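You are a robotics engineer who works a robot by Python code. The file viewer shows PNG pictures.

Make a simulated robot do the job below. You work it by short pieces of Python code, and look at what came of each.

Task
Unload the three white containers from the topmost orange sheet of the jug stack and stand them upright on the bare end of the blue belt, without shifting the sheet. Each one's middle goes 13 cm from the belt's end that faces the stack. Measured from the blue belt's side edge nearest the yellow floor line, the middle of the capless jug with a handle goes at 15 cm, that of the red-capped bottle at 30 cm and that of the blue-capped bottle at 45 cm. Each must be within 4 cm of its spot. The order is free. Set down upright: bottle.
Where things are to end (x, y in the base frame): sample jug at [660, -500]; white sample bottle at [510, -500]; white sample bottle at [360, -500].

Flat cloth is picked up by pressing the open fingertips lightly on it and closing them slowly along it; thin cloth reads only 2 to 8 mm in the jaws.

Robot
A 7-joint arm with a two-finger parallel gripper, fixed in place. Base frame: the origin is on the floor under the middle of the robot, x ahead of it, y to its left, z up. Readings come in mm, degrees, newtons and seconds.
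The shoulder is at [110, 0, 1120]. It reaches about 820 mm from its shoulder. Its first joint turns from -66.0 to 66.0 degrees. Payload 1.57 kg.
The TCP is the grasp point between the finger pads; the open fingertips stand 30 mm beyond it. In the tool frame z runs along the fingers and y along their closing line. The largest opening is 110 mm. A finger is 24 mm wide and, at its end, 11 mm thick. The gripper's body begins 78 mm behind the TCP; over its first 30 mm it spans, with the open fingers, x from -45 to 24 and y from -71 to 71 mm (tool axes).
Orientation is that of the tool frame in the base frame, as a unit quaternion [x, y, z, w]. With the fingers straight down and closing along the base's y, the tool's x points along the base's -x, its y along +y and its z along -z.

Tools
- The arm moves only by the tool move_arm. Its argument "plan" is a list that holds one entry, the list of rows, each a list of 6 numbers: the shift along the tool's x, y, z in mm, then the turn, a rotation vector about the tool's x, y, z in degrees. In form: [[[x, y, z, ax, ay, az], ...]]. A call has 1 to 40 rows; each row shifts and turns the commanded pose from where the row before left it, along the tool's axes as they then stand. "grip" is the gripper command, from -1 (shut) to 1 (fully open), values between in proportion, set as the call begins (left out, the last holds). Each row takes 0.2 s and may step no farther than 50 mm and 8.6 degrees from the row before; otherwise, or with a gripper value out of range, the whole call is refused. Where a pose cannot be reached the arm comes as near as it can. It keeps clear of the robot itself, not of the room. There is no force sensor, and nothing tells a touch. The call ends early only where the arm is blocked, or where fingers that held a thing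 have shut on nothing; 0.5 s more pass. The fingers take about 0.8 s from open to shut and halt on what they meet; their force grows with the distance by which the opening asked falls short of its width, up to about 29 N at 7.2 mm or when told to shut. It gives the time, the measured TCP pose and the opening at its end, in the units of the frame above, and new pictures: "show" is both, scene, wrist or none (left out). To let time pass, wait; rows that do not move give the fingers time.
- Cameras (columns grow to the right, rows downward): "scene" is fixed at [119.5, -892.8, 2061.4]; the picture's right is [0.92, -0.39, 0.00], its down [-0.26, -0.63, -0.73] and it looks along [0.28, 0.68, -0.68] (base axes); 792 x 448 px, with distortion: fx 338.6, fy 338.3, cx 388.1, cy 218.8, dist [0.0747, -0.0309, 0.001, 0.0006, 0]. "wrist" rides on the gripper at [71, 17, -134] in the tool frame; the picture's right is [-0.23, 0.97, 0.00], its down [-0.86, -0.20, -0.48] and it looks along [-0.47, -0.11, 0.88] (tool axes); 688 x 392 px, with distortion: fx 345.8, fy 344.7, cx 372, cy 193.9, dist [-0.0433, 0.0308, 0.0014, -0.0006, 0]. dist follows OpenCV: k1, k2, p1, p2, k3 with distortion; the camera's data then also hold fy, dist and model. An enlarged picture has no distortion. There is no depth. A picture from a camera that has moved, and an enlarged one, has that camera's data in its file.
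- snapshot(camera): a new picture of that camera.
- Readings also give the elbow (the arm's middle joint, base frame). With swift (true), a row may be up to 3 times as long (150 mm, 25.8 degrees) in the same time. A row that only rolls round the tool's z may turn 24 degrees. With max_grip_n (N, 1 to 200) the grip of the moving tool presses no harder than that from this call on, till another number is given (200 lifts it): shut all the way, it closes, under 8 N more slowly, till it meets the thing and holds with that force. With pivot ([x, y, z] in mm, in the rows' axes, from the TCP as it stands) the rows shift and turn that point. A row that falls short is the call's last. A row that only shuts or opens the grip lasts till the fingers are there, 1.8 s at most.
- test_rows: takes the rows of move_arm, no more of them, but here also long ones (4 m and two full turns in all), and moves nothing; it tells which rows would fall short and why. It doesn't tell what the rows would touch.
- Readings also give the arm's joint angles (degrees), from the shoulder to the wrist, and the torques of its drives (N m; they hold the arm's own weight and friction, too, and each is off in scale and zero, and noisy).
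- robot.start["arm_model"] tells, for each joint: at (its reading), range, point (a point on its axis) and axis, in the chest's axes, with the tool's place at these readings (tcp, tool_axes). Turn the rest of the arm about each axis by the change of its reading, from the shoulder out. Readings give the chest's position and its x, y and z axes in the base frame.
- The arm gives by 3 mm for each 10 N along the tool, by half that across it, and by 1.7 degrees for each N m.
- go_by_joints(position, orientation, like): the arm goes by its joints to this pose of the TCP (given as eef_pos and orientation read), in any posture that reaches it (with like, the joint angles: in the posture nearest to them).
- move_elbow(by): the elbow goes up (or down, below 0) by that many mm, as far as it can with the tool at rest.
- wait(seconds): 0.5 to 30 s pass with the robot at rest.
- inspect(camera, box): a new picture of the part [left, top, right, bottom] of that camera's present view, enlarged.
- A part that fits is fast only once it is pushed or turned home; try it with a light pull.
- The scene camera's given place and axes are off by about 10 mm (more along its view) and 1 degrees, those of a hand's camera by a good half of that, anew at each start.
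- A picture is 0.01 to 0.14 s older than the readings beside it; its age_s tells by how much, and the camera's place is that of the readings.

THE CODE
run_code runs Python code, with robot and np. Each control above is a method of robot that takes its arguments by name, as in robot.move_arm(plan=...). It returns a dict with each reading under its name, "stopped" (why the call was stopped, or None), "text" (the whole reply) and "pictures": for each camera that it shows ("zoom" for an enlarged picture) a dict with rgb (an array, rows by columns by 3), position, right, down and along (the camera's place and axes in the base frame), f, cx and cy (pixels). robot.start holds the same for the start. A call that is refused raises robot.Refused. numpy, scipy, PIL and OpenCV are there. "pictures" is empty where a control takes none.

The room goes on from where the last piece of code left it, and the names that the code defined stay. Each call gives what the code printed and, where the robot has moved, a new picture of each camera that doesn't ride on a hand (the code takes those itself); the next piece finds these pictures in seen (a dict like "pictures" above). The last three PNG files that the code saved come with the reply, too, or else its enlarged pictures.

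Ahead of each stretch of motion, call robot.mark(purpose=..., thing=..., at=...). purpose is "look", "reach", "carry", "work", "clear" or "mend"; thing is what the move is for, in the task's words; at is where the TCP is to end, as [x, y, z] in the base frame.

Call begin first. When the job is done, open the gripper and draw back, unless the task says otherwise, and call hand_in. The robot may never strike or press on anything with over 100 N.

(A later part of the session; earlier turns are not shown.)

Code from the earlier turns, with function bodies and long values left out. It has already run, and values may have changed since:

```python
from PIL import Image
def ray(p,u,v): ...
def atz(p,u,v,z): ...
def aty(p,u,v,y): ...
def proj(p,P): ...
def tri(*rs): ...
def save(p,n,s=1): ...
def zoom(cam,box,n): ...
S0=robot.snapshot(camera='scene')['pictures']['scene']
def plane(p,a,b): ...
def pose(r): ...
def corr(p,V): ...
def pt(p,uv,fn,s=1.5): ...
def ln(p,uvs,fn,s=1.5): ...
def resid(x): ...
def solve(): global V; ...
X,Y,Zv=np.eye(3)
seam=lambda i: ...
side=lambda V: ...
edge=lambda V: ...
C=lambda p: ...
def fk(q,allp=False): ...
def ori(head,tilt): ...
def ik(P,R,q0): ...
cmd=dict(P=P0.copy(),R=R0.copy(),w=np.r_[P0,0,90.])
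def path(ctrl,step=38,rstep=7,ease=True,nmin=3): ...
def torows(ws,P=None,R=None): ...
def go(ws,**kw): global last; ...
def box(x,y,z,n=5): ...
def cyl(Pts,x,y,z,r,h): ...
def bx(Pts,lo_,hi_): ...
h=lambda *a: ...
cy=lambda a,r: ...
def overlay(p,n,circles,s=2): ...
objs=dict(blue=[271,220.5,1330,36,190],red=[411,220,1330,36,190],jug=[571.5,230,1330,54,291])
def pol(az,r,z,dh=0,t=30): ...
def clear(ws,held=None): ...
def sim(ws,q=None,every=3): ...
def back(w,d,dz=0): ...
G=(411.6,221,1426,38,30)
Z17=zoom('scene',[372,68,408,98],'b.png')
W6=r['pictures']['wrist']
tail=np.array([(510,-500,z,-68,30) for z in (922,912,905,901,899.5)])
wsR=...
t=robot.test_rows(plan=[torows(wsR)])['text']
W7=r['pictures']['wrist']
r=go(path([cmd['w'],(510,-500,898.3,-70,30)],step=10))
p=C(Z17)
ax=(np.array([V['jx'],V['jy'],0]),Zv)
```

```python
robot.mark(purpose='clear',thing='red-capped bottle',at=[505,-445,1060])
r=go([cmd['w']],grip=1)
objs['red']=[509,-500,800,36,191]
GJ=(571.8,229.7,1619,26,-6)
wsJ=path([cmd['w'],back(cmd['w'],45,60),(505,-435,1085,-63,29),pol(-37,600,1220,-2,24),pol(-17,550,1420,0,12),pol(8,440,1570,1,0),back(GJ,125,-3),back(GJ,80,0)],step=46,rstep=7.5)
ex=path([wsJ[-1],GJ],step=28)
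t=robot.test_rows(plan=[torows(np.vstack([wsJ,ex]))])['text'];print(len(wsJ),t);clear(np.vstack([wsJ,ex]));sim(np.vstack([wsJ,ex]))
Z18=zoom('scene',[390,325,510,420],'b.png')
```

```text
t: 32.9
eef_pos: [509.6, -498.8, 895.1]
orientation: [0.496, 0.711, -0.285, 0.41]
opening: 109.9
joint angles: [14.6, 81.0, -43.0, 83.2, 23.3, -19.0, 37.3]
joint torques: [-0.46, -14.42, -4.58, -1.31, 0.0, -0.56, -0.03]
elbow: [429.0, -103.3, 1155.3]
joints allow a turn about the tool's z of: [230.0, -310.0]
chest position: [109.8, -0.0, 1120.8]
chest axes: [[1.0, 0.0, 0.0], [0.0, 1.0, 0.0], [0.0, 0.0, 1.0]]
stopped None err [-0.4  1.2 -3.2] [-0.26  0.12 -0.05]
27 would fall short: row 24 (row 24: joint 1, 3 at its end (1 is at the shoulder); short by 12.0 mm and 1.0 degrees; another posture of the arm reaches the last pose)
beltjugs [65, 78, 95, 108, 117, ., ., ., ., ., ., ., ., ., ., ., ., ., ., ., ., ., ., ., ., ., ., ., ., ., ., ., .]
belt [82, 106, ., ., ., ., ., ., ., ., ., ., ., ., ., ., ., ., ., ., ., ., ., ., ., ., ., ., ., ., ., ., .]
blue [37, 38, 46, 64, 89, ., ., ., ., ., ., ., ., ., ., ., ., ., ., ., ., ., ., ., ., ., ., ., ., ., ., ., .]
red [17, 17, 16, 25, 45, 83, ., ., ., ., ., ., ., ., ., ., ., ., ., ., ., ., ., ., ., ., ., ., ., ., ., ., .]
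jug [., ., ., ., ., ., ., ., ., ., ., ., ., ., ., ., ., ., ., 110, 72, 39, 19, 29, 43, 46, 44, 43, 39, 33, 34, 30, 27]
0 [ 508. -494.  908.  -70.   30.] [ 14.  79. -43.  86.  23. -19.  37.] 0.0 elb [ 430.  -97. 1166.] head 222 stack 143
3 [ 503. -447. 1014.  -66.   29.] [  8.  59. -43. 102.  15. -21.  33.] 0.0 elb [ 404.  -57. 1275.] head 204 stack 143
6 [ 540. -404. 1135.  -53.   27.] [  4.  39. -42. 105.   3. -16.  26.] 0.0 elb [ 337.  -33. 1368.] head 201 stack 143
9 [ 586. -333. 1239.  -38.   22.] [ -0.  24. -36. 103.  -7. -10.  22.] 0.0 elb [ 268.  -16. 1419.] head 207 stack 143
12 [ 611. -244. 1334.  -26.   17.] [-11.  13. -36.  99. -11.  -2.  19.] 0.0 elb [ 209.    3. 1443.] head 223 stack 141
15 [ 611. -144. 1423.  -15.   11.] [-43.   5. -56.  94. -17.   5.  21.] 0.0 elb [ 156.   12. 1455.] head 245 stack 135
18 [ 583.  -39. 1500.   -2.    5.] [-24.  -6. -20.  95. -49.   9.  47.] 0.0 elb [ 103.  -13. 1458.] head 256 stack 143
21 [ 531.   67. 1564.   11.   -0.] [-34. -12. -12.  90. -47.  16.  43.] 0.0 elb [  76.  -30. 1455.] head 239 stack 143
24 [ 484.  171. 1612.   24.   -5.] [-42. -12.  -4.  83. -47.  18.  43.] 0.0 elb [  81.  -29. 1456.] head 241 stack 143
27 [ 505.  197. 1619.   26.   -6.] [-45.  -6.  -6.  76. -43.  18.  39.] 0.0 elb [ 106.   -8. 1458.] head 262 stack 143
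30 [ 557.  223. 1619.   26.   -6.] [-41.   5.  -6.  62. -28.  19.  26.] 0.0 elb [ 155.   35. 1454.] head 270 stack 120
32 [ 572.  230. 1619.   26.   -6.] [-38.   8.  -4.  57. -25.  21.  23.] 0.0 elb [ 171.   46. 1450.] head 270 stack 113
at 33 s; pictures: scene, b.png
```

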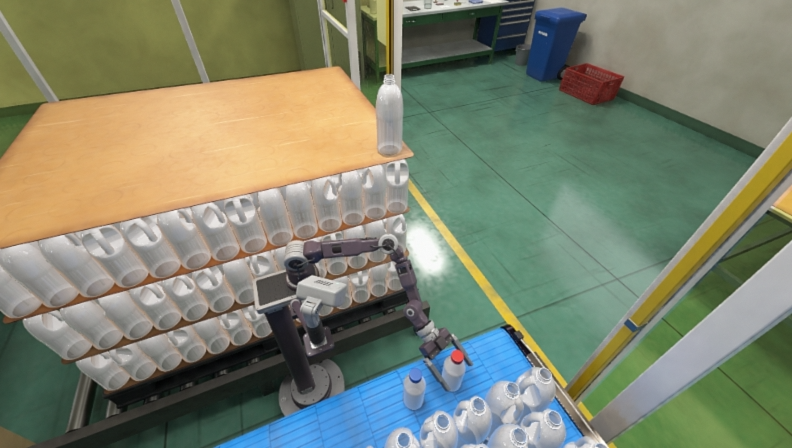

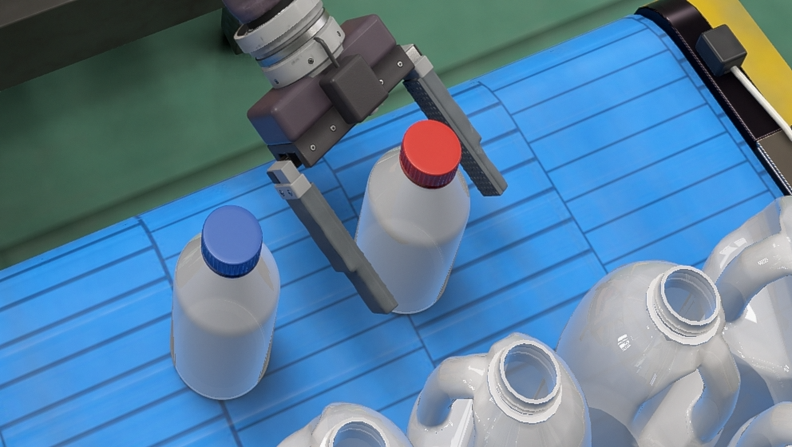

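```python
GJ=(571.8,229.7,1619,28,-6)
def wt(w,t): return (*w[:4],t)
cj={
'A':[pol(-37,630,1220,-2,24),pol(-17,620,1440,0,10),pol(8,505,1630,1,-8),wt(back(GJ,40,35),-12)],
'B':[pol(-37,640,1220,-3,24),pol(-17,640,1440,-2,12),pol(6,520,1630,0,-6),wt(back(GJ,30,35),-11)],
'C':[pol(-37,640,1220,-3,26),pol(-17,620,1440,0,16),pol(5,490,1620,1,-2),wt(back(GJ,55,30),-8)],
}
WJ={}
for k,c in cj.items():
    wsJ=path([cmd['w'],back(cmd['w'],45,60),(505,-435,1085,-63,29)]+c,step=46,rstep=7.5);WJ[k]=wsJ
    ex=path([wsJ[-1],GJ],step=20)
    t=robot.test_rows(plan=[torows(np.vstack([wsJ,ex]))])['text'];print(k,len(wsJ),t);clear(np.vstack([wsJ,ex])[10:]);sim(np.vstack([wsJ,ex]))
```

```text
A 28 every row is in reach
jug [., ., ., ., ., ., ., ., ., ., 108, 74, 44, 27, 10, 22, 36, 44, 41, 37, 34, 33, 29, 27]
0 [ 508. -494.  908.  -70.   30.] [ 14.  79. -43.  86.  23. -19.  37.] 0.0 elb [ 430.  -97. 1166.] head 222 stack 143
3 [ 505. -447. 1016.  -66.   29.] [  8.  59. -43. 102.  15. -21.  32.] 0.0 elb [ 404.  -58. 1276.] head 205 stack 143
6 [ 550. -411. 1136.  -53.   27.] [  5.  41. -41. 102.   2. -15.  27.] 0.0 elb [ 342.  -39. 1363.] head 209 stack 143
9 [ 613. -352. 1239.  -39.   22.] [  6.  29. -31.  95.  -9.  -7.  24.] 0.0 elb [ 289.  -32. 1405.] head 220 stack 143
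12 [ 654. -269. 1338.  -27.   16.] [  3.  20. -23.  87. -14.   1.  22.] 0.0 elb [ 250.  -19. 1427.] head 235 stack 143
15 [ 666. -173. 1431.  -17.    9.] [ -1.  14. -15.  80. -17.   6.  21.] 0.0 elb [ 214.   -6. 1442.] head 252 stack 143
18 [ 651.  -71. 1517.   -6.    2.] [ -6.   8.  -8.  74. -19.  11.  20.] 0.0 elb [ 181.    4. 1451.] head 270 stack 140
21 [ 616.   38. 1589.    6.   -5.] [-13.   4.  -2.  68. -20.  14.  20.] 0.0 elb [ 158.   11. 1455.] head 270 stack 136
24 [ 566.  152. 1640.   20.  -10.] [-22.   2.   5.  63. -25.  16.  22.] 0.0 elb [ 147.   18. 1456.] head 270 stack 131
27 [ 536.  211. 1654.   28.  -12.] [-27.   3.   8.  62. -27.  15.  25.] 0.0 elb [ 145.   22. 1456.] head 270 stack 128
30 [ 556.  221. 1634.   28.   -9.] [-26.   6.  10.  59. -25.  18.  22.] 0.0 elb [ 161.   30. 1453.] head 270 stack 123
33 [ 572.  230. 1619.   28.   -6.] [-26.   8.  11.  57. -24.  21.  20.] 0.0 elb [ 175.   37. 1450.] head 270 stack 119
B 28 every row is in reach
jug [., ., ., ., ., ., ., ., ., ., 105, 75, 46, 25, 9, 20, 35, 43, 40, 36, 33, 30, 27]
0 [ 508. -494.  908.  -70.   30.] [ 14.  79. -43.  86.  23. -19.  37.] 0.0 elb [ 430.  -97. 1166.] head 222 stack 143
3 [ 505. -447. 1017.  -66.   29.] [  7.  59. -43. 102.  15. -21.  32.] 0.0 elb [ 403.  -57. 1277.] head 206 stack 143
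6 [ 555. -413. 1139.  -53.   27.] [  5.  41. -41. 100.   3. -13.  27.] 0.0 elb [ 344.  -39. 1361.] head 214 stack 143
9 [ 623. -355. 1242.  -39.   22.] [  6.  30. -31.  91.  -8.  -4.  24.] 0.0 elb [ 297.  -33. 1400.] head 228 stack 143
12 [ 669. -272. 1341.  -28.   17.] [  4.  23. -23.  81. -13.   5.  22.] 0.0 elb [ 265.  -20. 1420.] head 246 stack 143
15 [ 682. -176. 1436.  -18.   11.] [ -1.  17. -15.  73. -15.  12.  20.] 0.0 elb [ 235.   -6. 1434.] head 262 stack 143
18 [ 666.  -72. 1524.   -7.    3.] [ -7.  12.  -9.  66. -17.  17.  18.] 0.0 elb [ 203.    7. 1445.] head 270 stack 138
21 [ 628.   38. 1595.    5.   -3.] [-14.   7.  -3.  61. -19.  20.  18.] 0.0 elb [ 178.   16. 1451.] head 270 stack 132
24 [ 575.  155. 1641.   20.   -9.] [-24.   5.   4.  57. -22.  20.  19.] 0.0 elb [ 161.   24. 1454.] head 270 stack 127
27 [ 545.  216. 1654.   28.  -11.] [-29.   5.   7.  57. -24.  19.  21.] 0.0 elb [ 158.   30. 1454.] head 270 stack 123
30 [ 564.  226. 1629.   28.   -7.] [-28.   7.   8.  56. -23.  20.  19.] 0.0 elb [ 169.   36. 1451.] head 270 stack 120
32 [ 572.  230. 1619.   28.   -6.] [-28.   8.   8.  56. -22.  21.  19.] 0.0 elb [ 174.   39. 1450.] head 270 stack 118
C 28 every row is in reach
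jug [., ., ., ., ., ., ., ., ., ., 116, 81, 48, 29, 5, 17, 35, 43, 40, 36, 33, 33, 30, 27]
0 [ 508. -494.  908.  -70.   30.] [ 14.  79. -43.  86.  23. -19.  37.] 0.0 elb [ 430.  -97. 1166.] head 222 stack 143
3 [ 505. -448. 1015.  -66.   29.] [  8.  59. -43. 102.  15. -21.  33.] 0.0 elb [ 404.  -58. 1276.] head 206 stack 143
6 [ 553. -414. 1135.  -54.   28.] [  6.  41. -41. 100.   2. -12.  27.] 0.0 elb [ 343.  -41. 1361.] head 213 stack 143
9 [ 618. -356. 1238.  -39.   25.] [  8.  29. -28.  90.  -9.  -1.  23.] 0.0 elb [ 291.  -39. 1403.] head 222 stack 143
12 [ 657. -274. 1337.  -28.   20.] [  9.  21. -16.  81. -13.  10.  19.] 0.0 elb [ 253.  -30. 1425.] head 233 stack 143
15 [ 665. -178. 1431.  -17.   14.] [  7.  15.  -6.  73. -13.  18.  15.] 0.0 elb [ 220.  -16. 1440.] head 249 stack 143
18 [ 644.  -78. 1517.   -6.    7.] [  1.   8.   0.  67. -13.  23.  13.] 0.0 elb [ 185.   -2. 1450.] head 268 stack 143
21 [ 603.   29. 1588.    6.    0.] [ -6.   3.   6.  63. -15.  25.  13.] 0.0 elb [ 155.    8. 1455.] head 270 stack 138
24 [ 551.  144. 1635.   20.   -6.] [-14.   1.  14.  60. -18.  25.  16.] 0.0 elb [ 139.   14. 1457.] head 270 stack 134
27 [ 523.  204. 1649.   28.   -8.] [-19.   1.  18.  59. -21.  23.  18.] 0.0 elb [ 137.   18. 1457.] head 270 stack 131
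30 [ 550.  218. 1632.   28.   -7.] [-20.   5.  17.  59. -25.  21.  21.] 0.0 elb [ 158.   26. 1454.] head 270 stack 126
33 [ 572.  230. 1619.   28.   -6.] [-21.   8.  16.  57. -27.  20.  23.] 0.0 elb [ 176.   34. 1450.] head 270 stack 121
at 33 s; pictures: scene
```

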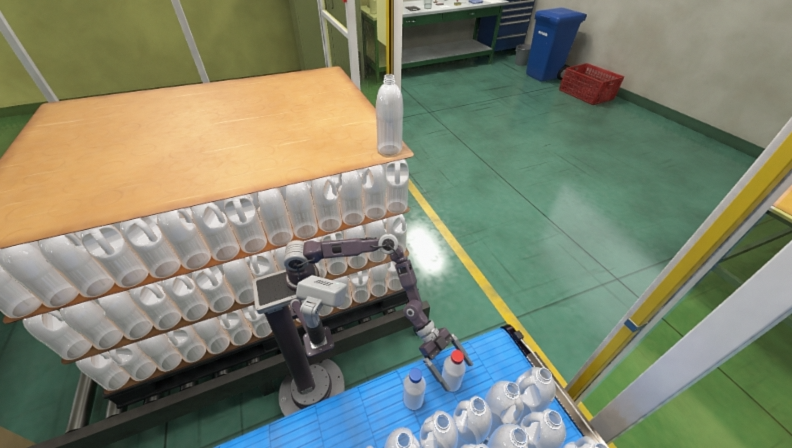

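```python
def dense(ws,n=3): return np.vstack([np.linspace(a,b,n,endpoint=False) for a,b in zip(ws[:-1],ws[1:])])
wsJ=path([cmd['w'],back(cmd['w'],45,60),(505,-435,1085,-63,29),pol(-37,630,1220,-2,24),pol(-19,610,1460,0,8),pol(4,495,1670,1,-13),wt(back(GJ,42,42),-12)],step=46,rstep=7.5)
ex=path([wsJ[-1],GJ],step=20)
t=robot.test_rows(plan=[torows(np.vstack([wsJ,ex]))])['text'];print(len(wsJ),t);clear(dense(np.vstack([wsJ,ex])[18:]));sim(np.vstack([wsJ,ex]))
```

```text
28 every row is in reach
jug [., ., ., ., ., ., ., 113, 104, 95, 86, 79, 73, 64, 52, 41, 33, 30, 30, 32, 33, 36, 37, 39, 43, 45, 47, 49, 48, 47, 46, 44, 42, 40, 38, 36, 35, 34, 33, 33, 33, 32, 29, 28, 28]
0 [ 508. -494.  908.  -70.   30.] [ 14.  79. -43.  86.  23. -19.  37.] 0.0 elb [ 430.  -97. 1166.] head 222 stack 143
3 [ 505. -447. 1017.  -66.   29.] [  7.  59. -43. 102.  15. -21.  32.] 0.0 elb [ 403.  -57. 1277.] head 205 stack 143
6 [ 552. -410. 1139.  -53.   27.] [  5.  40. -41. 102.   2. -14.  27.] 0.0 elb [ 340.  -39. 1364.] head 209 stack 143
9 [ 612. -352. 1247.  -39.   22.] [  6.  28. -31.  94.  -9.  -7.  24.] 0.0 elb [ 285.  -32. 1407.] head 218 stack 143
12 [ 647. -275. 1354.  -28.   15.] [  4.  19. -23.  86. -15.   1.  22.] 0.0 elb [ 243.  -19. 1430.] head 229 stack 143
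15 [ 655. -185. 1457.  -18.    7.] [ -0.  12. -16.  79. -17.   7.  21.] 0.0 elb [ 207.   -7. 1444.] head 245 stack 143
18 [ 639.  -88. 1551.   -8.   -2.] [ -5.   7.  -9.  71. -18.  11.  19.] 0.0 elb [ 178.    2. 1451.] head 270 stack 141
21 [ 605.   23. 1624.    5.   -8.] [-12.   4.  -2.  63. -20.  15.  19.] 0.0 elb [ 160.   10. 1455.] head 270 stack 136
24 [ 560.  146. 1659.   20.  -12.] [-22.   3.   5.  59. -24.  18.  21.] 0.0 elb [ 150.   19. 1455.] head 270 stack 131
27 [ 535.  210. 1661.   28.  -12.] [-26.   3.   9.  58. -25.  18.  22.] 0.0 elb [ 149.   24. 1455.] head 270 stack 127
30 [ 555.  221. 1638.   28.   -9.] [-26.   6.  10.  58. -24.  19.  21.] 0.0 elb [ 163.   31. 1453.] head 270 stack 123
33 [ 572.  230. 1619.   28.   -6.] [-26.   8.  11.  56. -24.  21.  20.] 0.0 elb [ 175.   37. 1450.] head 270 stack 119
at 33 s; pictures: scene
```

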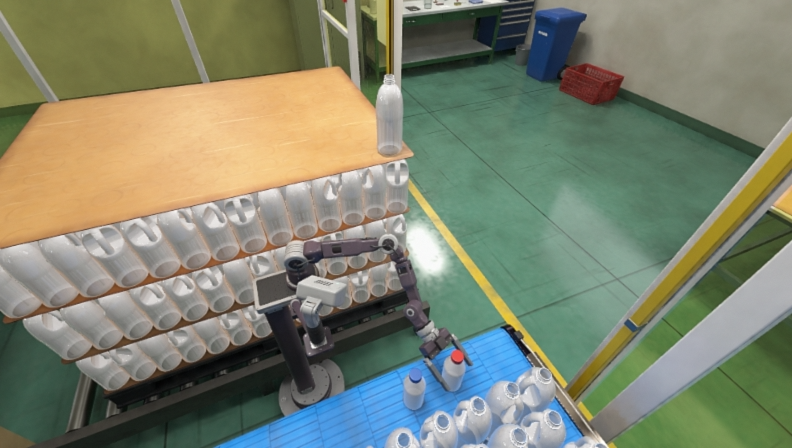

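```python
robot.mark(purpose='reach',thing='capless jug with a handle',at=[572,230,1619])
r=go(wsJ,show='wrist')
W8=r['pictures']['wrist'];P8,R8=pose(r)
csJ=[(V['jx'],V['jy'],z,r_) for z,r_ in [(1621.4,16.5),(1603.6,20.5)]]
overlay(W8,'a.png',csJ)
Z19=zoom('scene',[335,45,425,120],'b.png')
Z20=zoom('wrist',[280,0,440,110],'c.png');Z20['R']=R8
```

```text
t: 39.0
eef_pos: [534.5, 210.1, 1659.8]
orientation: [-0.149, 0.611, 0.187, 0.755]
opening: 109.9
joint angles: [-27.8, 3.2, 7.7, 58.7, -25.8, 17.6, 22.8]
joint torques: [0.21, -7.77, 0.3, -3.28, -0.43, -0.79, -0.03]
elbow: [149.9, 25.3, 1451.9]
joints allow a turn about the tool's z of: [160.0, -200.0]
chest position: [109.8, -0.0, 1120.8]
chest axes: [[1.0, 0.0, 0.0], [0.0, 1.0, 0.0], [0.0, 0.0, 1.0]]
stopped None err [-0.2  0.1 -1.2] [ 0.38 -0.09  0.13]
at 39 s; pictures: scene, a.png, b.png, c.png
```

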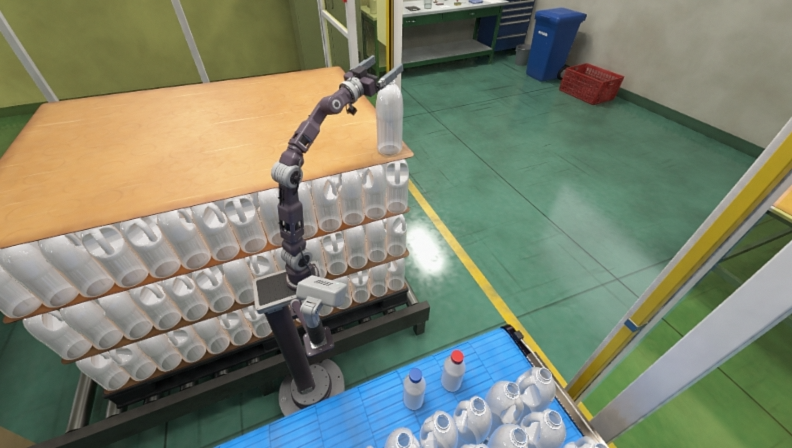

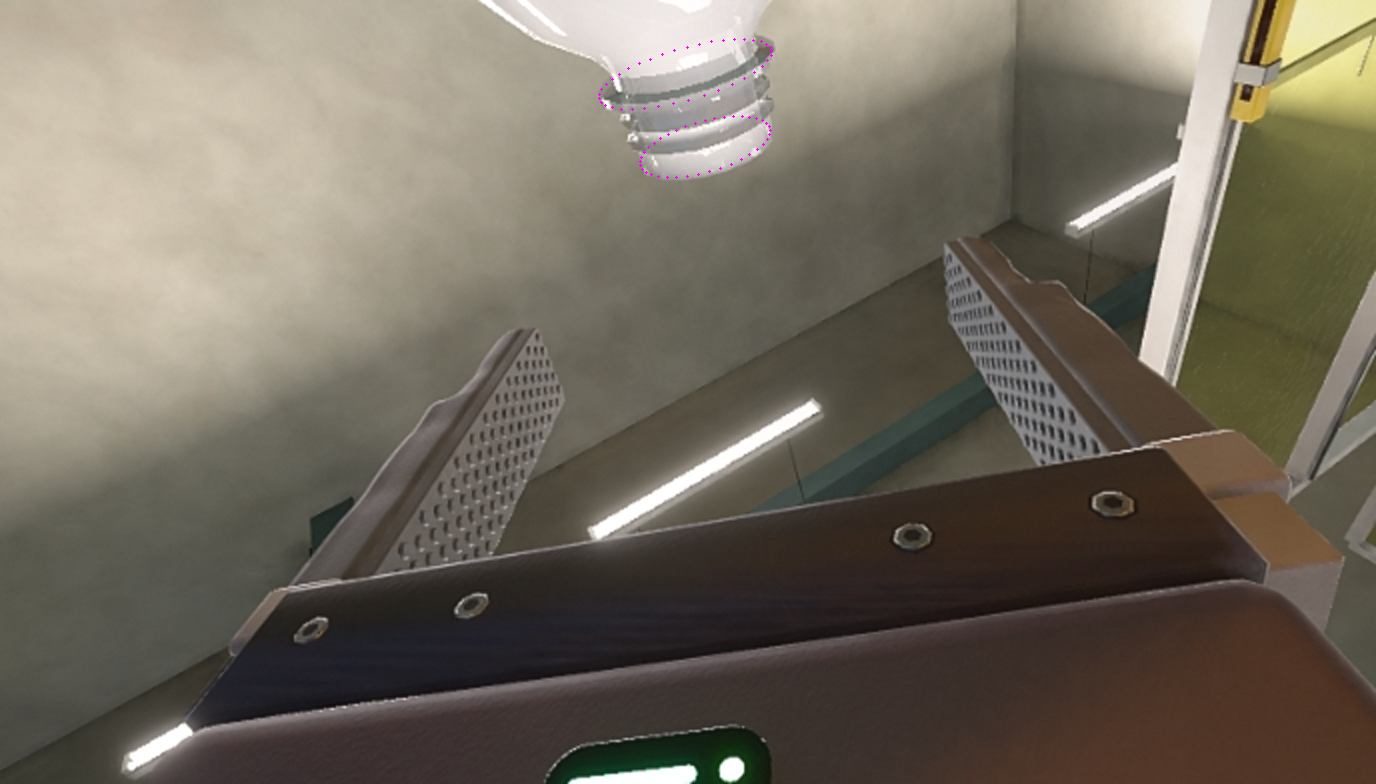

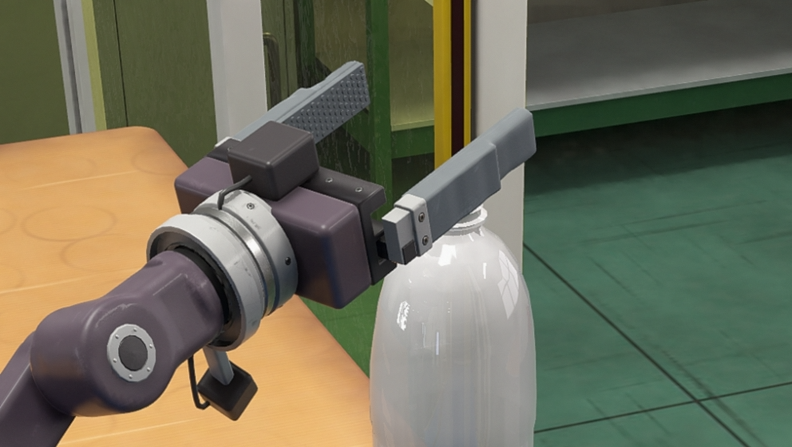

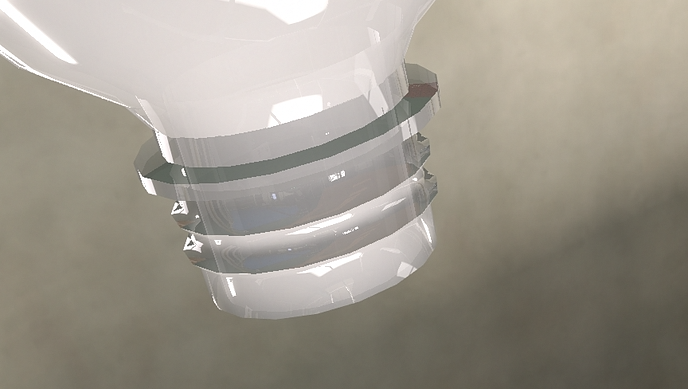

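```python
r=go(path([cmd['w'],GJ],step=20),grip=0.3)
r=go([cmd['w']],grip=-1,max_grip_n=25,show='wrist')
W9=r['pictures']['wrist'];P9,R9=pose(r)
overlay(W9,'a.png',csJ)
Z21=zoom('scene',[355,68,425,165],'b.png')
wsK=path([cmd['w'],back(GJ,4,38),(565,150,1662,18,-6),pol(0,490,1645,0,-6),pol(-18,620,1520,0,-6),pol(-36,720,1330,-2,-6),(661,-495,1200,-46,-6),(660,-500,1118,-46,-6)],step=42,rstep=7)
ex=path([wsK[-1],(660,-500,1090,-46,-6)],step=10)
t=robot.test_rows(plan=[torows(np.vstack([wsK,ex]))])['text'];print(len(wsK),t);clear(np.vstack([wsK,ex]),('jug',290));sim(np.vstack([wsK,ex]))
```

```text
t: 40.5
eef_pos: [572.3, 228.7, 1617.4]
orientation: [-0.159, 0.65, 0.179, 0.721]
opening: 71.9
joint angles: [-26.9, 8.1, 9.2, 56.9, -23.8, 20.4, 20.5]
joint torques: [0.14, -8.11, 0.3, -3.35, -0.41, -0.74, -0.05]
elbow: [175.0, 37.9, 1446.7]
joints allow a turn about the tool's z of: [180.0, -220.0]
chest position: [109.8, -0.0, 1120.8]
chest axes: [[1.0, 0.0, 0.0], [0.0, 1.0, 0.0], [0.0, 0.0, 1.0]]
stopped None err [ 0.5 -1.  -1.6] [0.31 0.02 0.16]
t: 42.2
eef_pos: [571.8, 229.0, 1617.4]
orientation: [-0.16, 0.65, 0.179, 0.721]
opening: 30.5
joint angles: [-27.1, 8.1, 9.1, 57.0, -24.0, 20.4, 20.6]
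joint torques: [-0.19, -8.35, 0.02, -3.13, -0.47, -0.75, -0.02]
elbow: [175.0, 37.9, 1446.7]
joints allow a turn about the tool's z of: [180.0, -220.0]
chest position: [109.8, -0.0, 1120.8]
chest axes: [[1.0, 0.0, 0.0], [0.0, 1.0, 0.0], [0.0, 0.0, 1.0]]
stopped None err [ 0.  -0.7 -1.6] [0.23 0.04 0.09]
27 every row is in reach
stack [11, 31, 40, 39, 35, 51, 83, 117, ., ., ., ., ., ., ., ., ., ., ., ., ., ., ., ., ., ., ., ., ., ., ., ., .]
beltjugs [., ., ., ., ., ., ., ., ., ., ., ., ., ., ., ., ., ., ., ., ., 100, 82, 68, 61, 49, 45, 44, 43, 42, 42, 42, 42]
belt [., ., ., ., ., ., ., ., ., ., ., ., ., ., ., ., ., ., ., ., ., ., ., 89, 56, 35, 28, 25, 20, 12, 5, 1, 0]
red [., ., ., ., ., ., ., ., ., ., ., ., ., ., ., ., ., ., ., ., 107, 83, 71, 65, 63, 62, 62, 62, 62, 56, 50, 46, 45]
0 [ 571.  228. 1630.   28.   -6.] [-26.  10.  11.  51. -22.  25.  18.] 0.0 elb [ 182.   41. 1448.] head 270 stack 116
3 [ 573.  130. 1657.   16.   -6.] [-20.   8.   9.  45. -23.  33.  17.] 0.0 elb [ 178.   29. 1450.] head 270 stack 124
6 [ 604.   12. 1634.    2.   -6.] [-10.   6.   0.  54. -21.  25.  18.] 0.0 elb [ 172.   11. 1452.] head 270 stack 135
9 [ 647.  -93. 1582.   -9.   -6.] [ -4.  10.  -9.  64. -20.  11.  21.] 0.0 elb [ 196.    2. 1447.] head 270 stack 141
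12 [ 680. -192. 1514.  -18.   -6.] [ -3.  19. -23.  70. -15.  -3.  23.] 0.0 elb [ 241.   -4. 1432.] head 259 stack 143
15 [ 693. -290. 1437.  -26.   -6.] [  3.  29. -31.  73.  -8. -15.  22.] 0.0 elb [ 292.  -22. 1404.] head 252 stack 143
18 [ 689. -381. 1353.  -35.   -6.] [  9.  41. -35.  73.   1. -25.  21.] 0.0 elb [ 341.  -53. 1360.] head 239 stack 143
21 [ 674. -457. 1255.  -42.   -6.] [ 15.  55. -37.  71.  11. -33.  20.] 0.0 elb [ 382.  -91. 1298.] head 223 stack 143
24 [ 661. -497. 1146.  -46.   -6.] [ 19.  68. -36.  67.  20. -42.  18.] 0.0 elb [ 407. -121. 1224.] head 210 stack 143
27 [ 660. -500. 1116.  -46.   -6.] [ 20.  72. -36.  66.  21. -44.  18.] 0.0 elb [ 412. -126. 1203.] head 208 stack 143
30 [ 660. -500. 1096.  -46.   -6.] [ 20.  75. -35.  65.  23. -45.  17.] 0.0 elb [ 414. -129. 1189.] head 207 stack 143
32 [ 660. -500. 1090.  -46.   -6.] [ 20.  75. -35.  65.  23. -46.  17.] 0.0 elb [ 415. -130. 1185.] head 207 stack 143
at 42 s; pictures: scene, a.png, b.png
```

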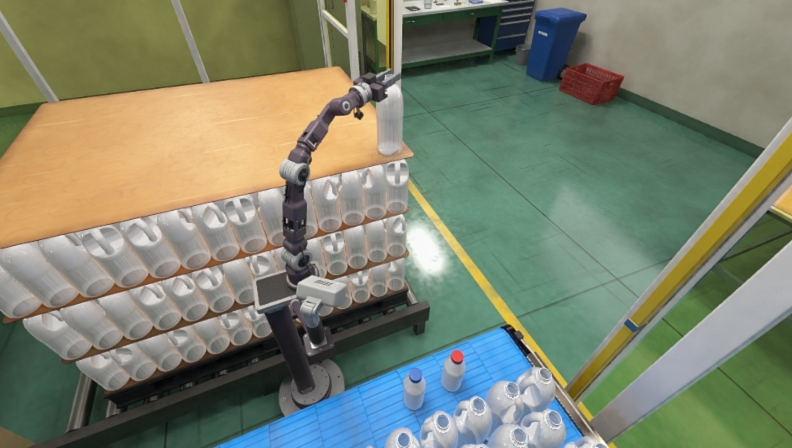

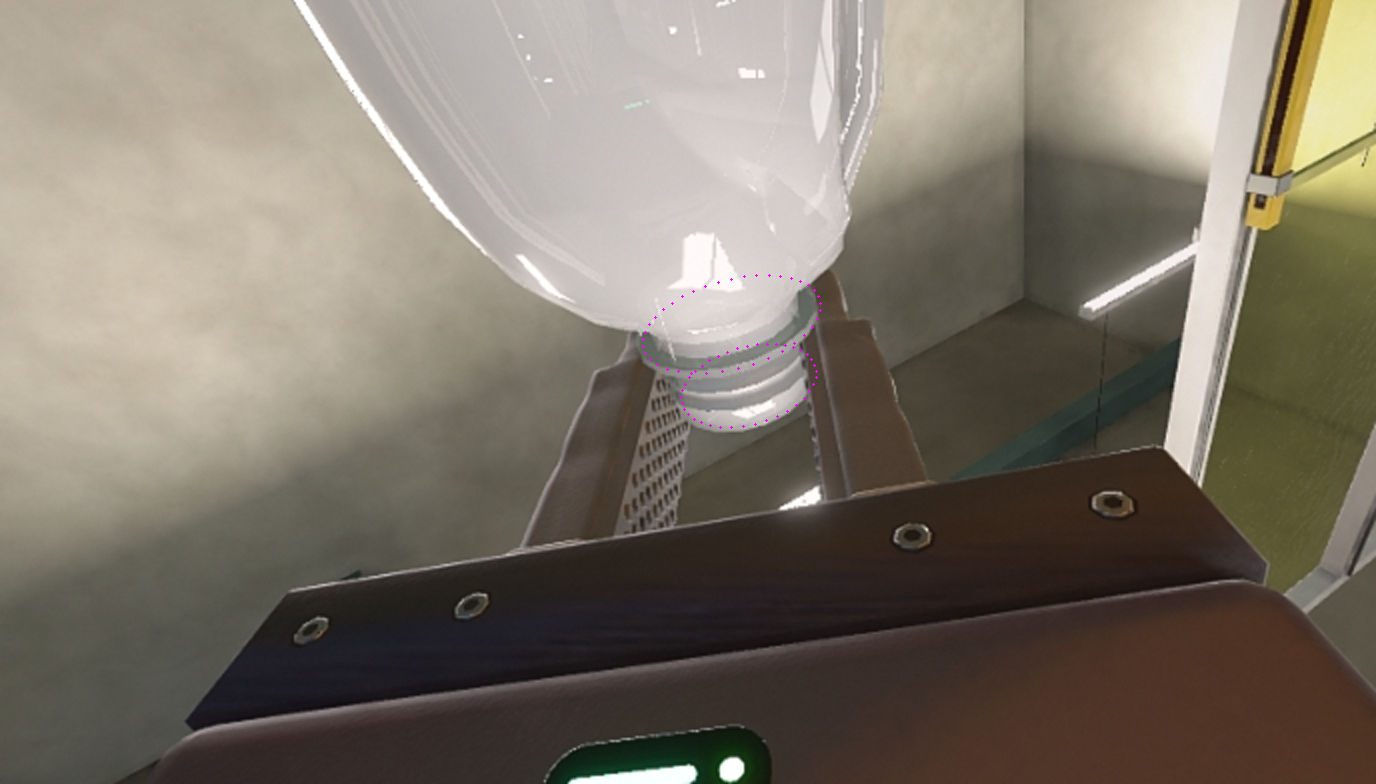

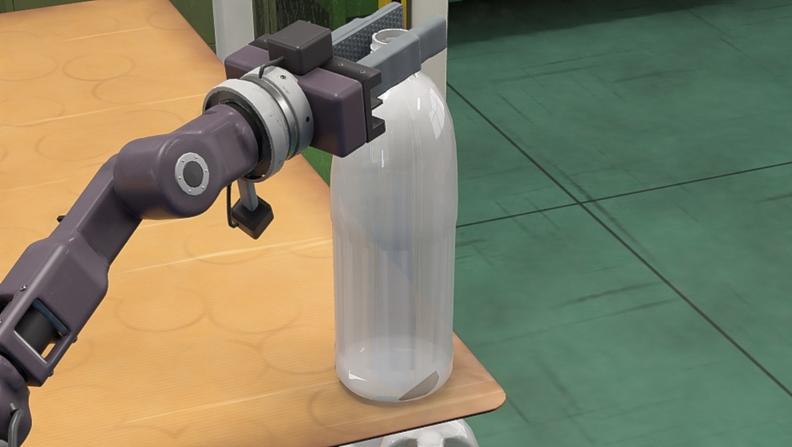

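```python
wsK=path([cmd['w'],back(GJ,4,38),(565,150,1662,18,-6),pol(0,490,1645,0,-6),pol(-18,620,1520,0,-6),pol(-36,720,1330,-2,-6),(661,-495,1200,-46,-6),(660,-500,1114,-46,-6)],step=34,rstep=6)
t=robot.test_rows(plan=[torows(wsK)])['text'];print(len(wsK),t);assert 'every row' in t
robot.mark(purpose='carry',thing='capless jug with a handle',at=[660,-500,1090])
r=go(wsK,show='wrist')
W10=r['pictures']['wrist'];P10,R10=pose(r);save(W10,'a.png',2)
Z22=zoom('scene',[430,295,570,405],'b.png')
B=P10+R10@R9.T@(np.array([V['jx'],V['jy'],1328])-P9);print(B)
overlay(Z22,'b.png',[(B[0],B[1],B[2]+15,50.5),(B[0],B[1],B[2]+293,16.5)])
```

```text
33 every row is in reach
t: 49.2
eef_pos: [659.0, -500.9, 1110.5]
orientation: [0.263, 0.616, -0.292, 0.683]
opening: 30.4
joint angles: [18.8, 74.0, -39.2, 66.0, 22.3, -43.7, 20.7]
joint torques: [0.08, -17.35, -3.37, -2.76, -0.15, -0.8, -0.01]
elbow: [414.8, -122.0, 1193.2]
joints allow a turn about the tool's z of: [230.0, -300.0]
chest position: [109.8, -0.0, 1120.8]
chest axes: [[1.0, 0.0, 0.0], [0.0, 1.0, 0.0], [0.0, 0.0, 1.0]]
stopped None err [-1.  -0.9 -3.5] [ 0.27  0.08 -0.06]
[ 658.99891676 -501.08564564  821.09927465]
at 49 s; pictures: scene, a.png, b.png
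```

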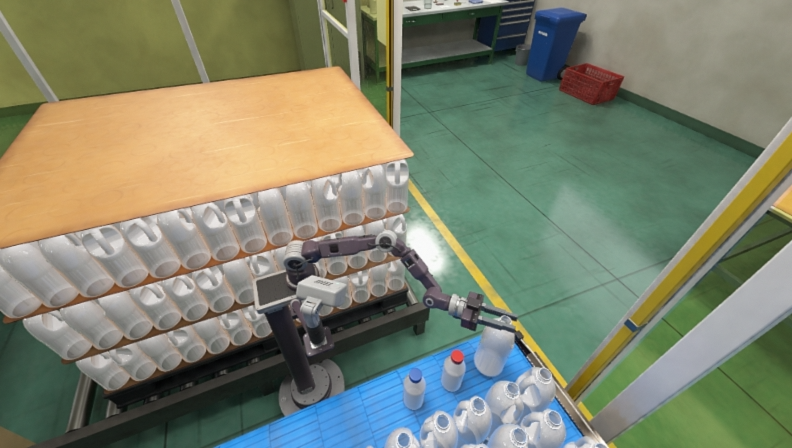

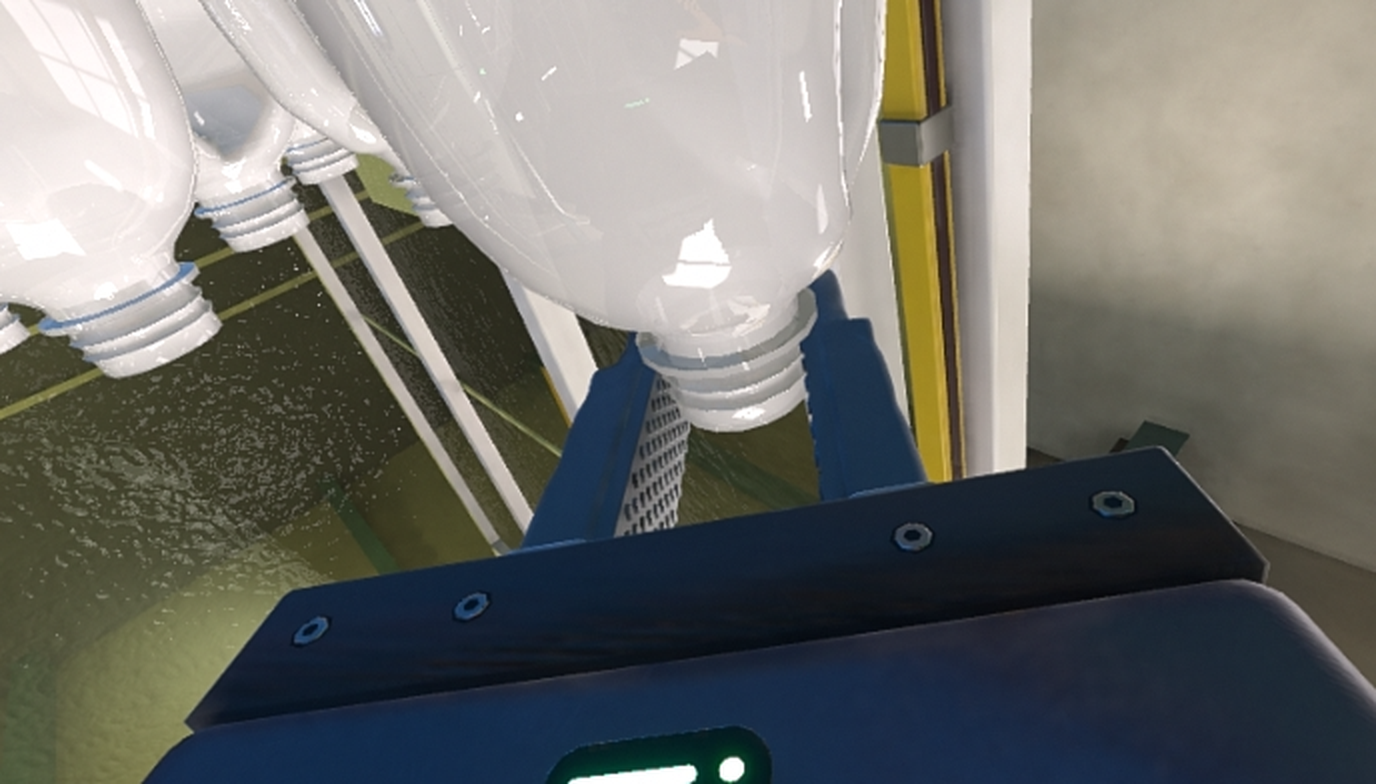

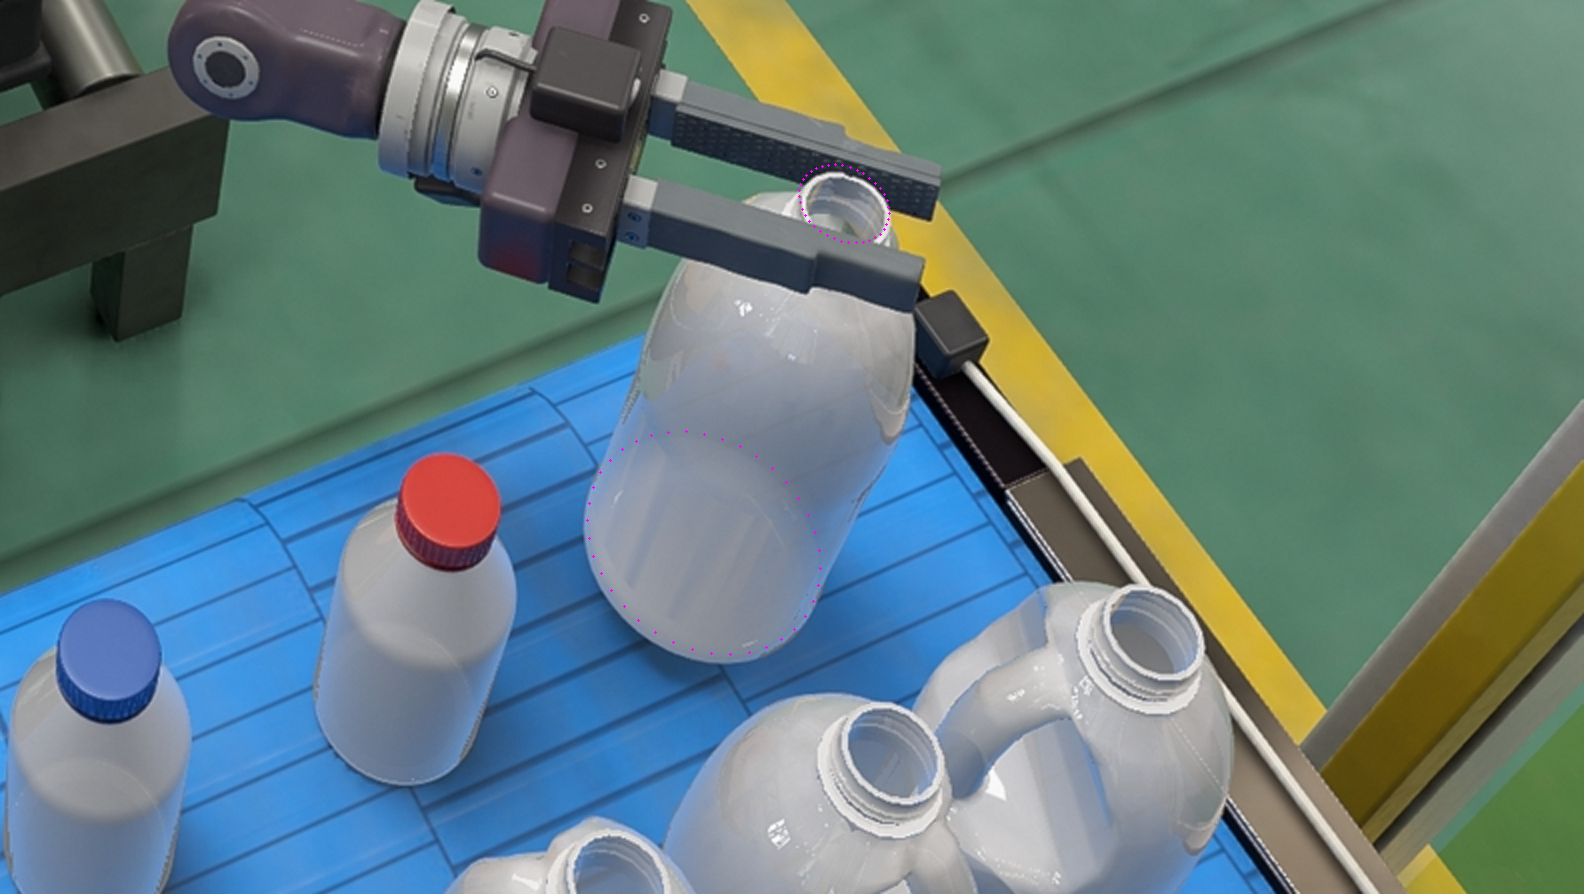

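```python
r=go(path([cmd['w'],(660.5,-499.5,1092.5,-46,-6)],step=9),show='wrist')
W11=r['pictures']['wrist'];save(W11,'a.png',2)
Z23=zoom('scene',[430,295,570,405],'b.png')
```

```text
t: 50.7
eef_pos: [659.1, -500.9, 1088.3]
orientation: [0.263, 0.616, -0.291, 0.682]
opening: 30.4
joint angles: [18.6, 76.9, -40.0, 65.1, 24.1, -44.9, 21.2]
joint torques: [-0.23, -16.64, -3.37, -2.07, -0.07, -0.78, -0.01]
elbow: [419.6, -120.6, 1174.9]
joints allow a turn about the tool's z of: [230.0, -280.0]
chest position: [109.8, -0.0, 1120.8]
chest axes: [[1.0, 0.0, 0.0], [0.0, 1.0, 0.0], [0.0, 0.0, 1.0]]
stopped None err [-1.4 -1.4 -4.2] [ 0.23  0.18 -0.01]
at 51 s; pictures: scene, a.png, b.png
```

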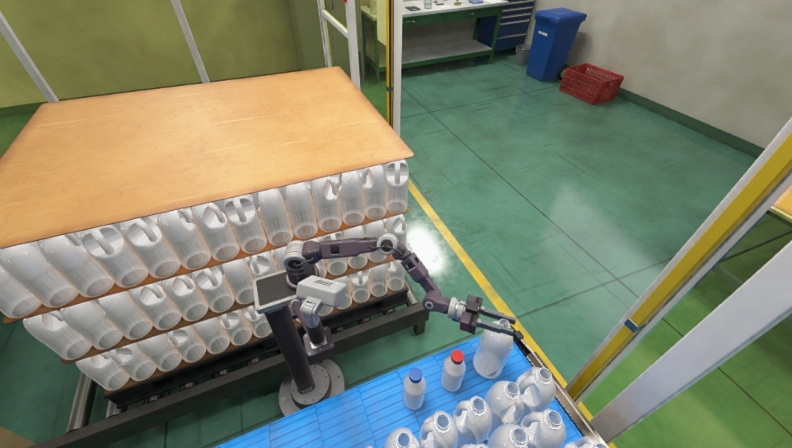

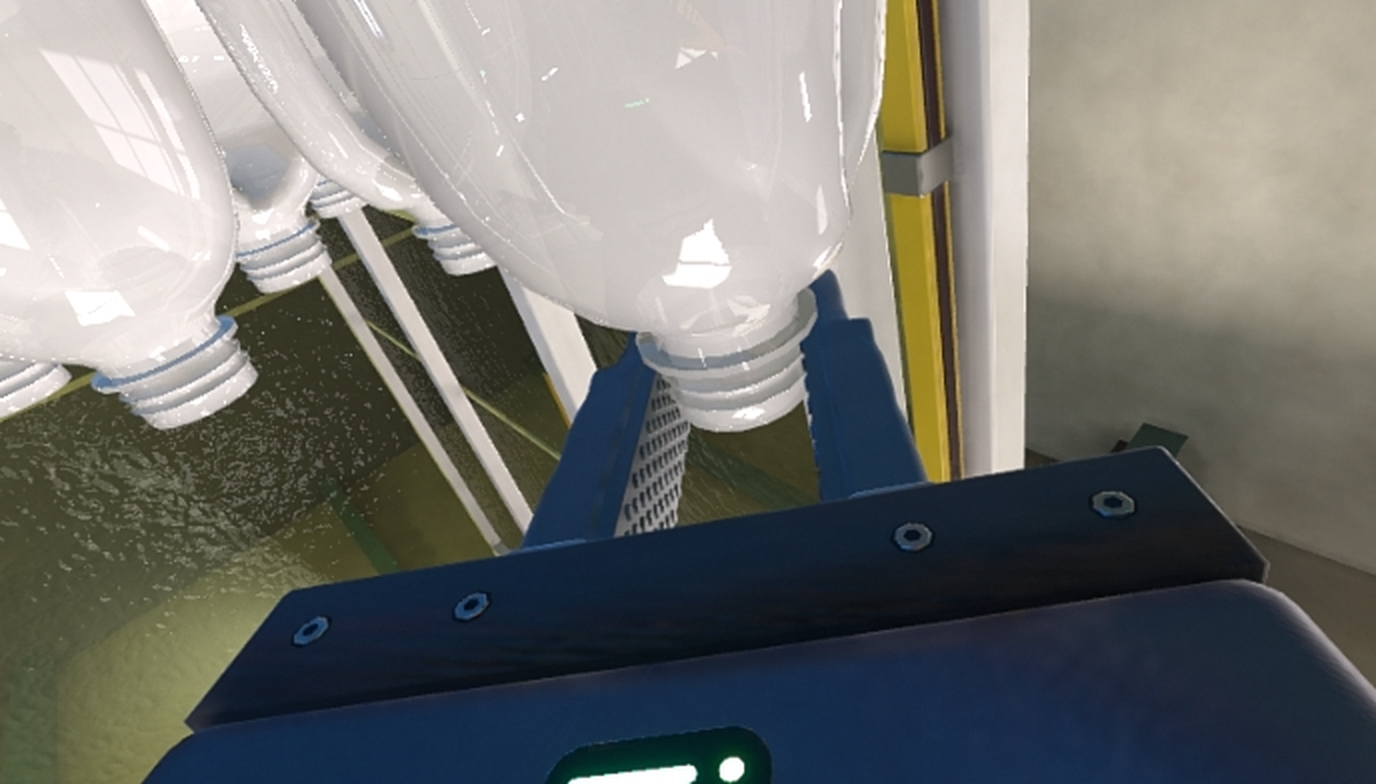

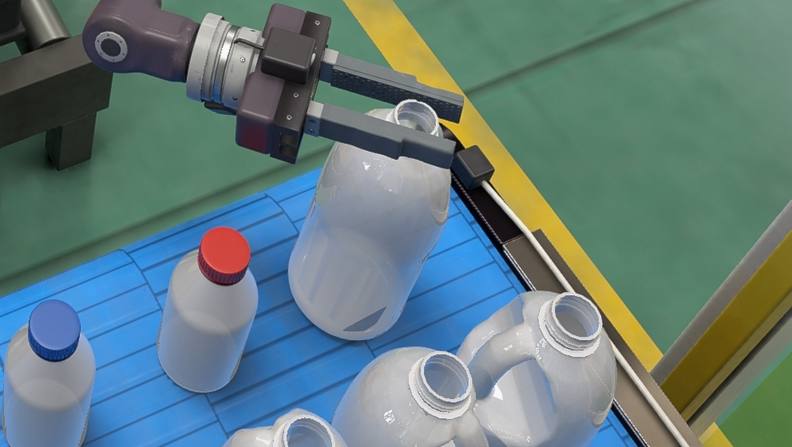

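```python
objs['jug']=[659,-501,800,54,292]
e=back(cmd['w'],130,130)
ws=path([cmd['w'],back(cmd['w'],60,25),e],step=36)
t=robot.test_rows(plan=[torows(ws)])['text'];print(t);clear(ws);assert 'every row' in t
robot.mark(purpose='clear',thing='capless jug with a handle',at=[float(a) for a in e[:3]])
r=go([cmd['w']],grip=1)
r=go(ws)
Z24=zoom('scene',[385,305,565,435],'a.png')
S9=robot.snapshot(camera='scene')['pictures']['scene']
overlay(Z24,'b.png',[(660,-500,1092,16.5),(660,-500,815,50.5),(510,-500,991,19),(510,-500,803,35),(360,-500,991,19),(360,-500,803,35)])
Image.fromarray(np.clip(np.abs(S9['rgb'].astype(int)-S0['rgb'])*4,0,255).astype('uint8')).resize((1584,896)).save('c.png')
```

```text
every row is in reach
beltjugs [48, 62, 86, 112, ., ., ., .]
red [51, 64, 92, 119, ., ., ., .]
jug [31, 31, 45, 71, 102, ., ., .]
t: 52.1
eef_pos: [659.1, -500.9, 1088.3]
orientation: [0.263, 0.616, -0.292, 0.683]
opening: 110.0
joint angles: [18.5, 76.9, -40.0, 65.1, 24.2, -44.9, 21.2]
joint torques: [-0.13, -17.02, -3.53, -2.28, -0.1, -0.78, -0.03]
elbow: [419.6, -120.6, 1174.9]
joints allow a turn about the tool's z of: [230.0, -280.0]
chest position: [109.8, -0.0, 1120.8]
chest axes: [[1.0, 0.0, 0.0], [0.0, 1.0, 0.0], [0.0, 0.0, 1.0]]
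stopped None err [-1.4 -1.4 -4.2] [ 0.27  0.08 -0.06]
t: 54.1
eef_pos: [570.8, -407.2, 1221.0]
orientation: [0.262, 0.615, -0.291, 0.684]
opening: 110.0
joint angles: [2.4, 48.4, -47.2, 107.7, 12.0, -56.2, 26.0]
joint torques: [-0.02, -12.48, -3.43, -2.29, 0.05, -0.79, -0.03]
elbow: [373.3, -30.5, 1328.1]
joints allow a turn about the tool's z of: [210.0, -310.0]
chest position: [109.8, -0.0, 1120.8]
chest axes: [[1.0, 0.0, 0.0], [0.0, 1.0, 0.0], [0.0, 0.0, 1.0]]
stopped None err [ 0.6 -1.2 -1.5] [ 0.12 -0.07  0.02]
at 54 s; pictures: scene, a.png, b.png, c.png
```

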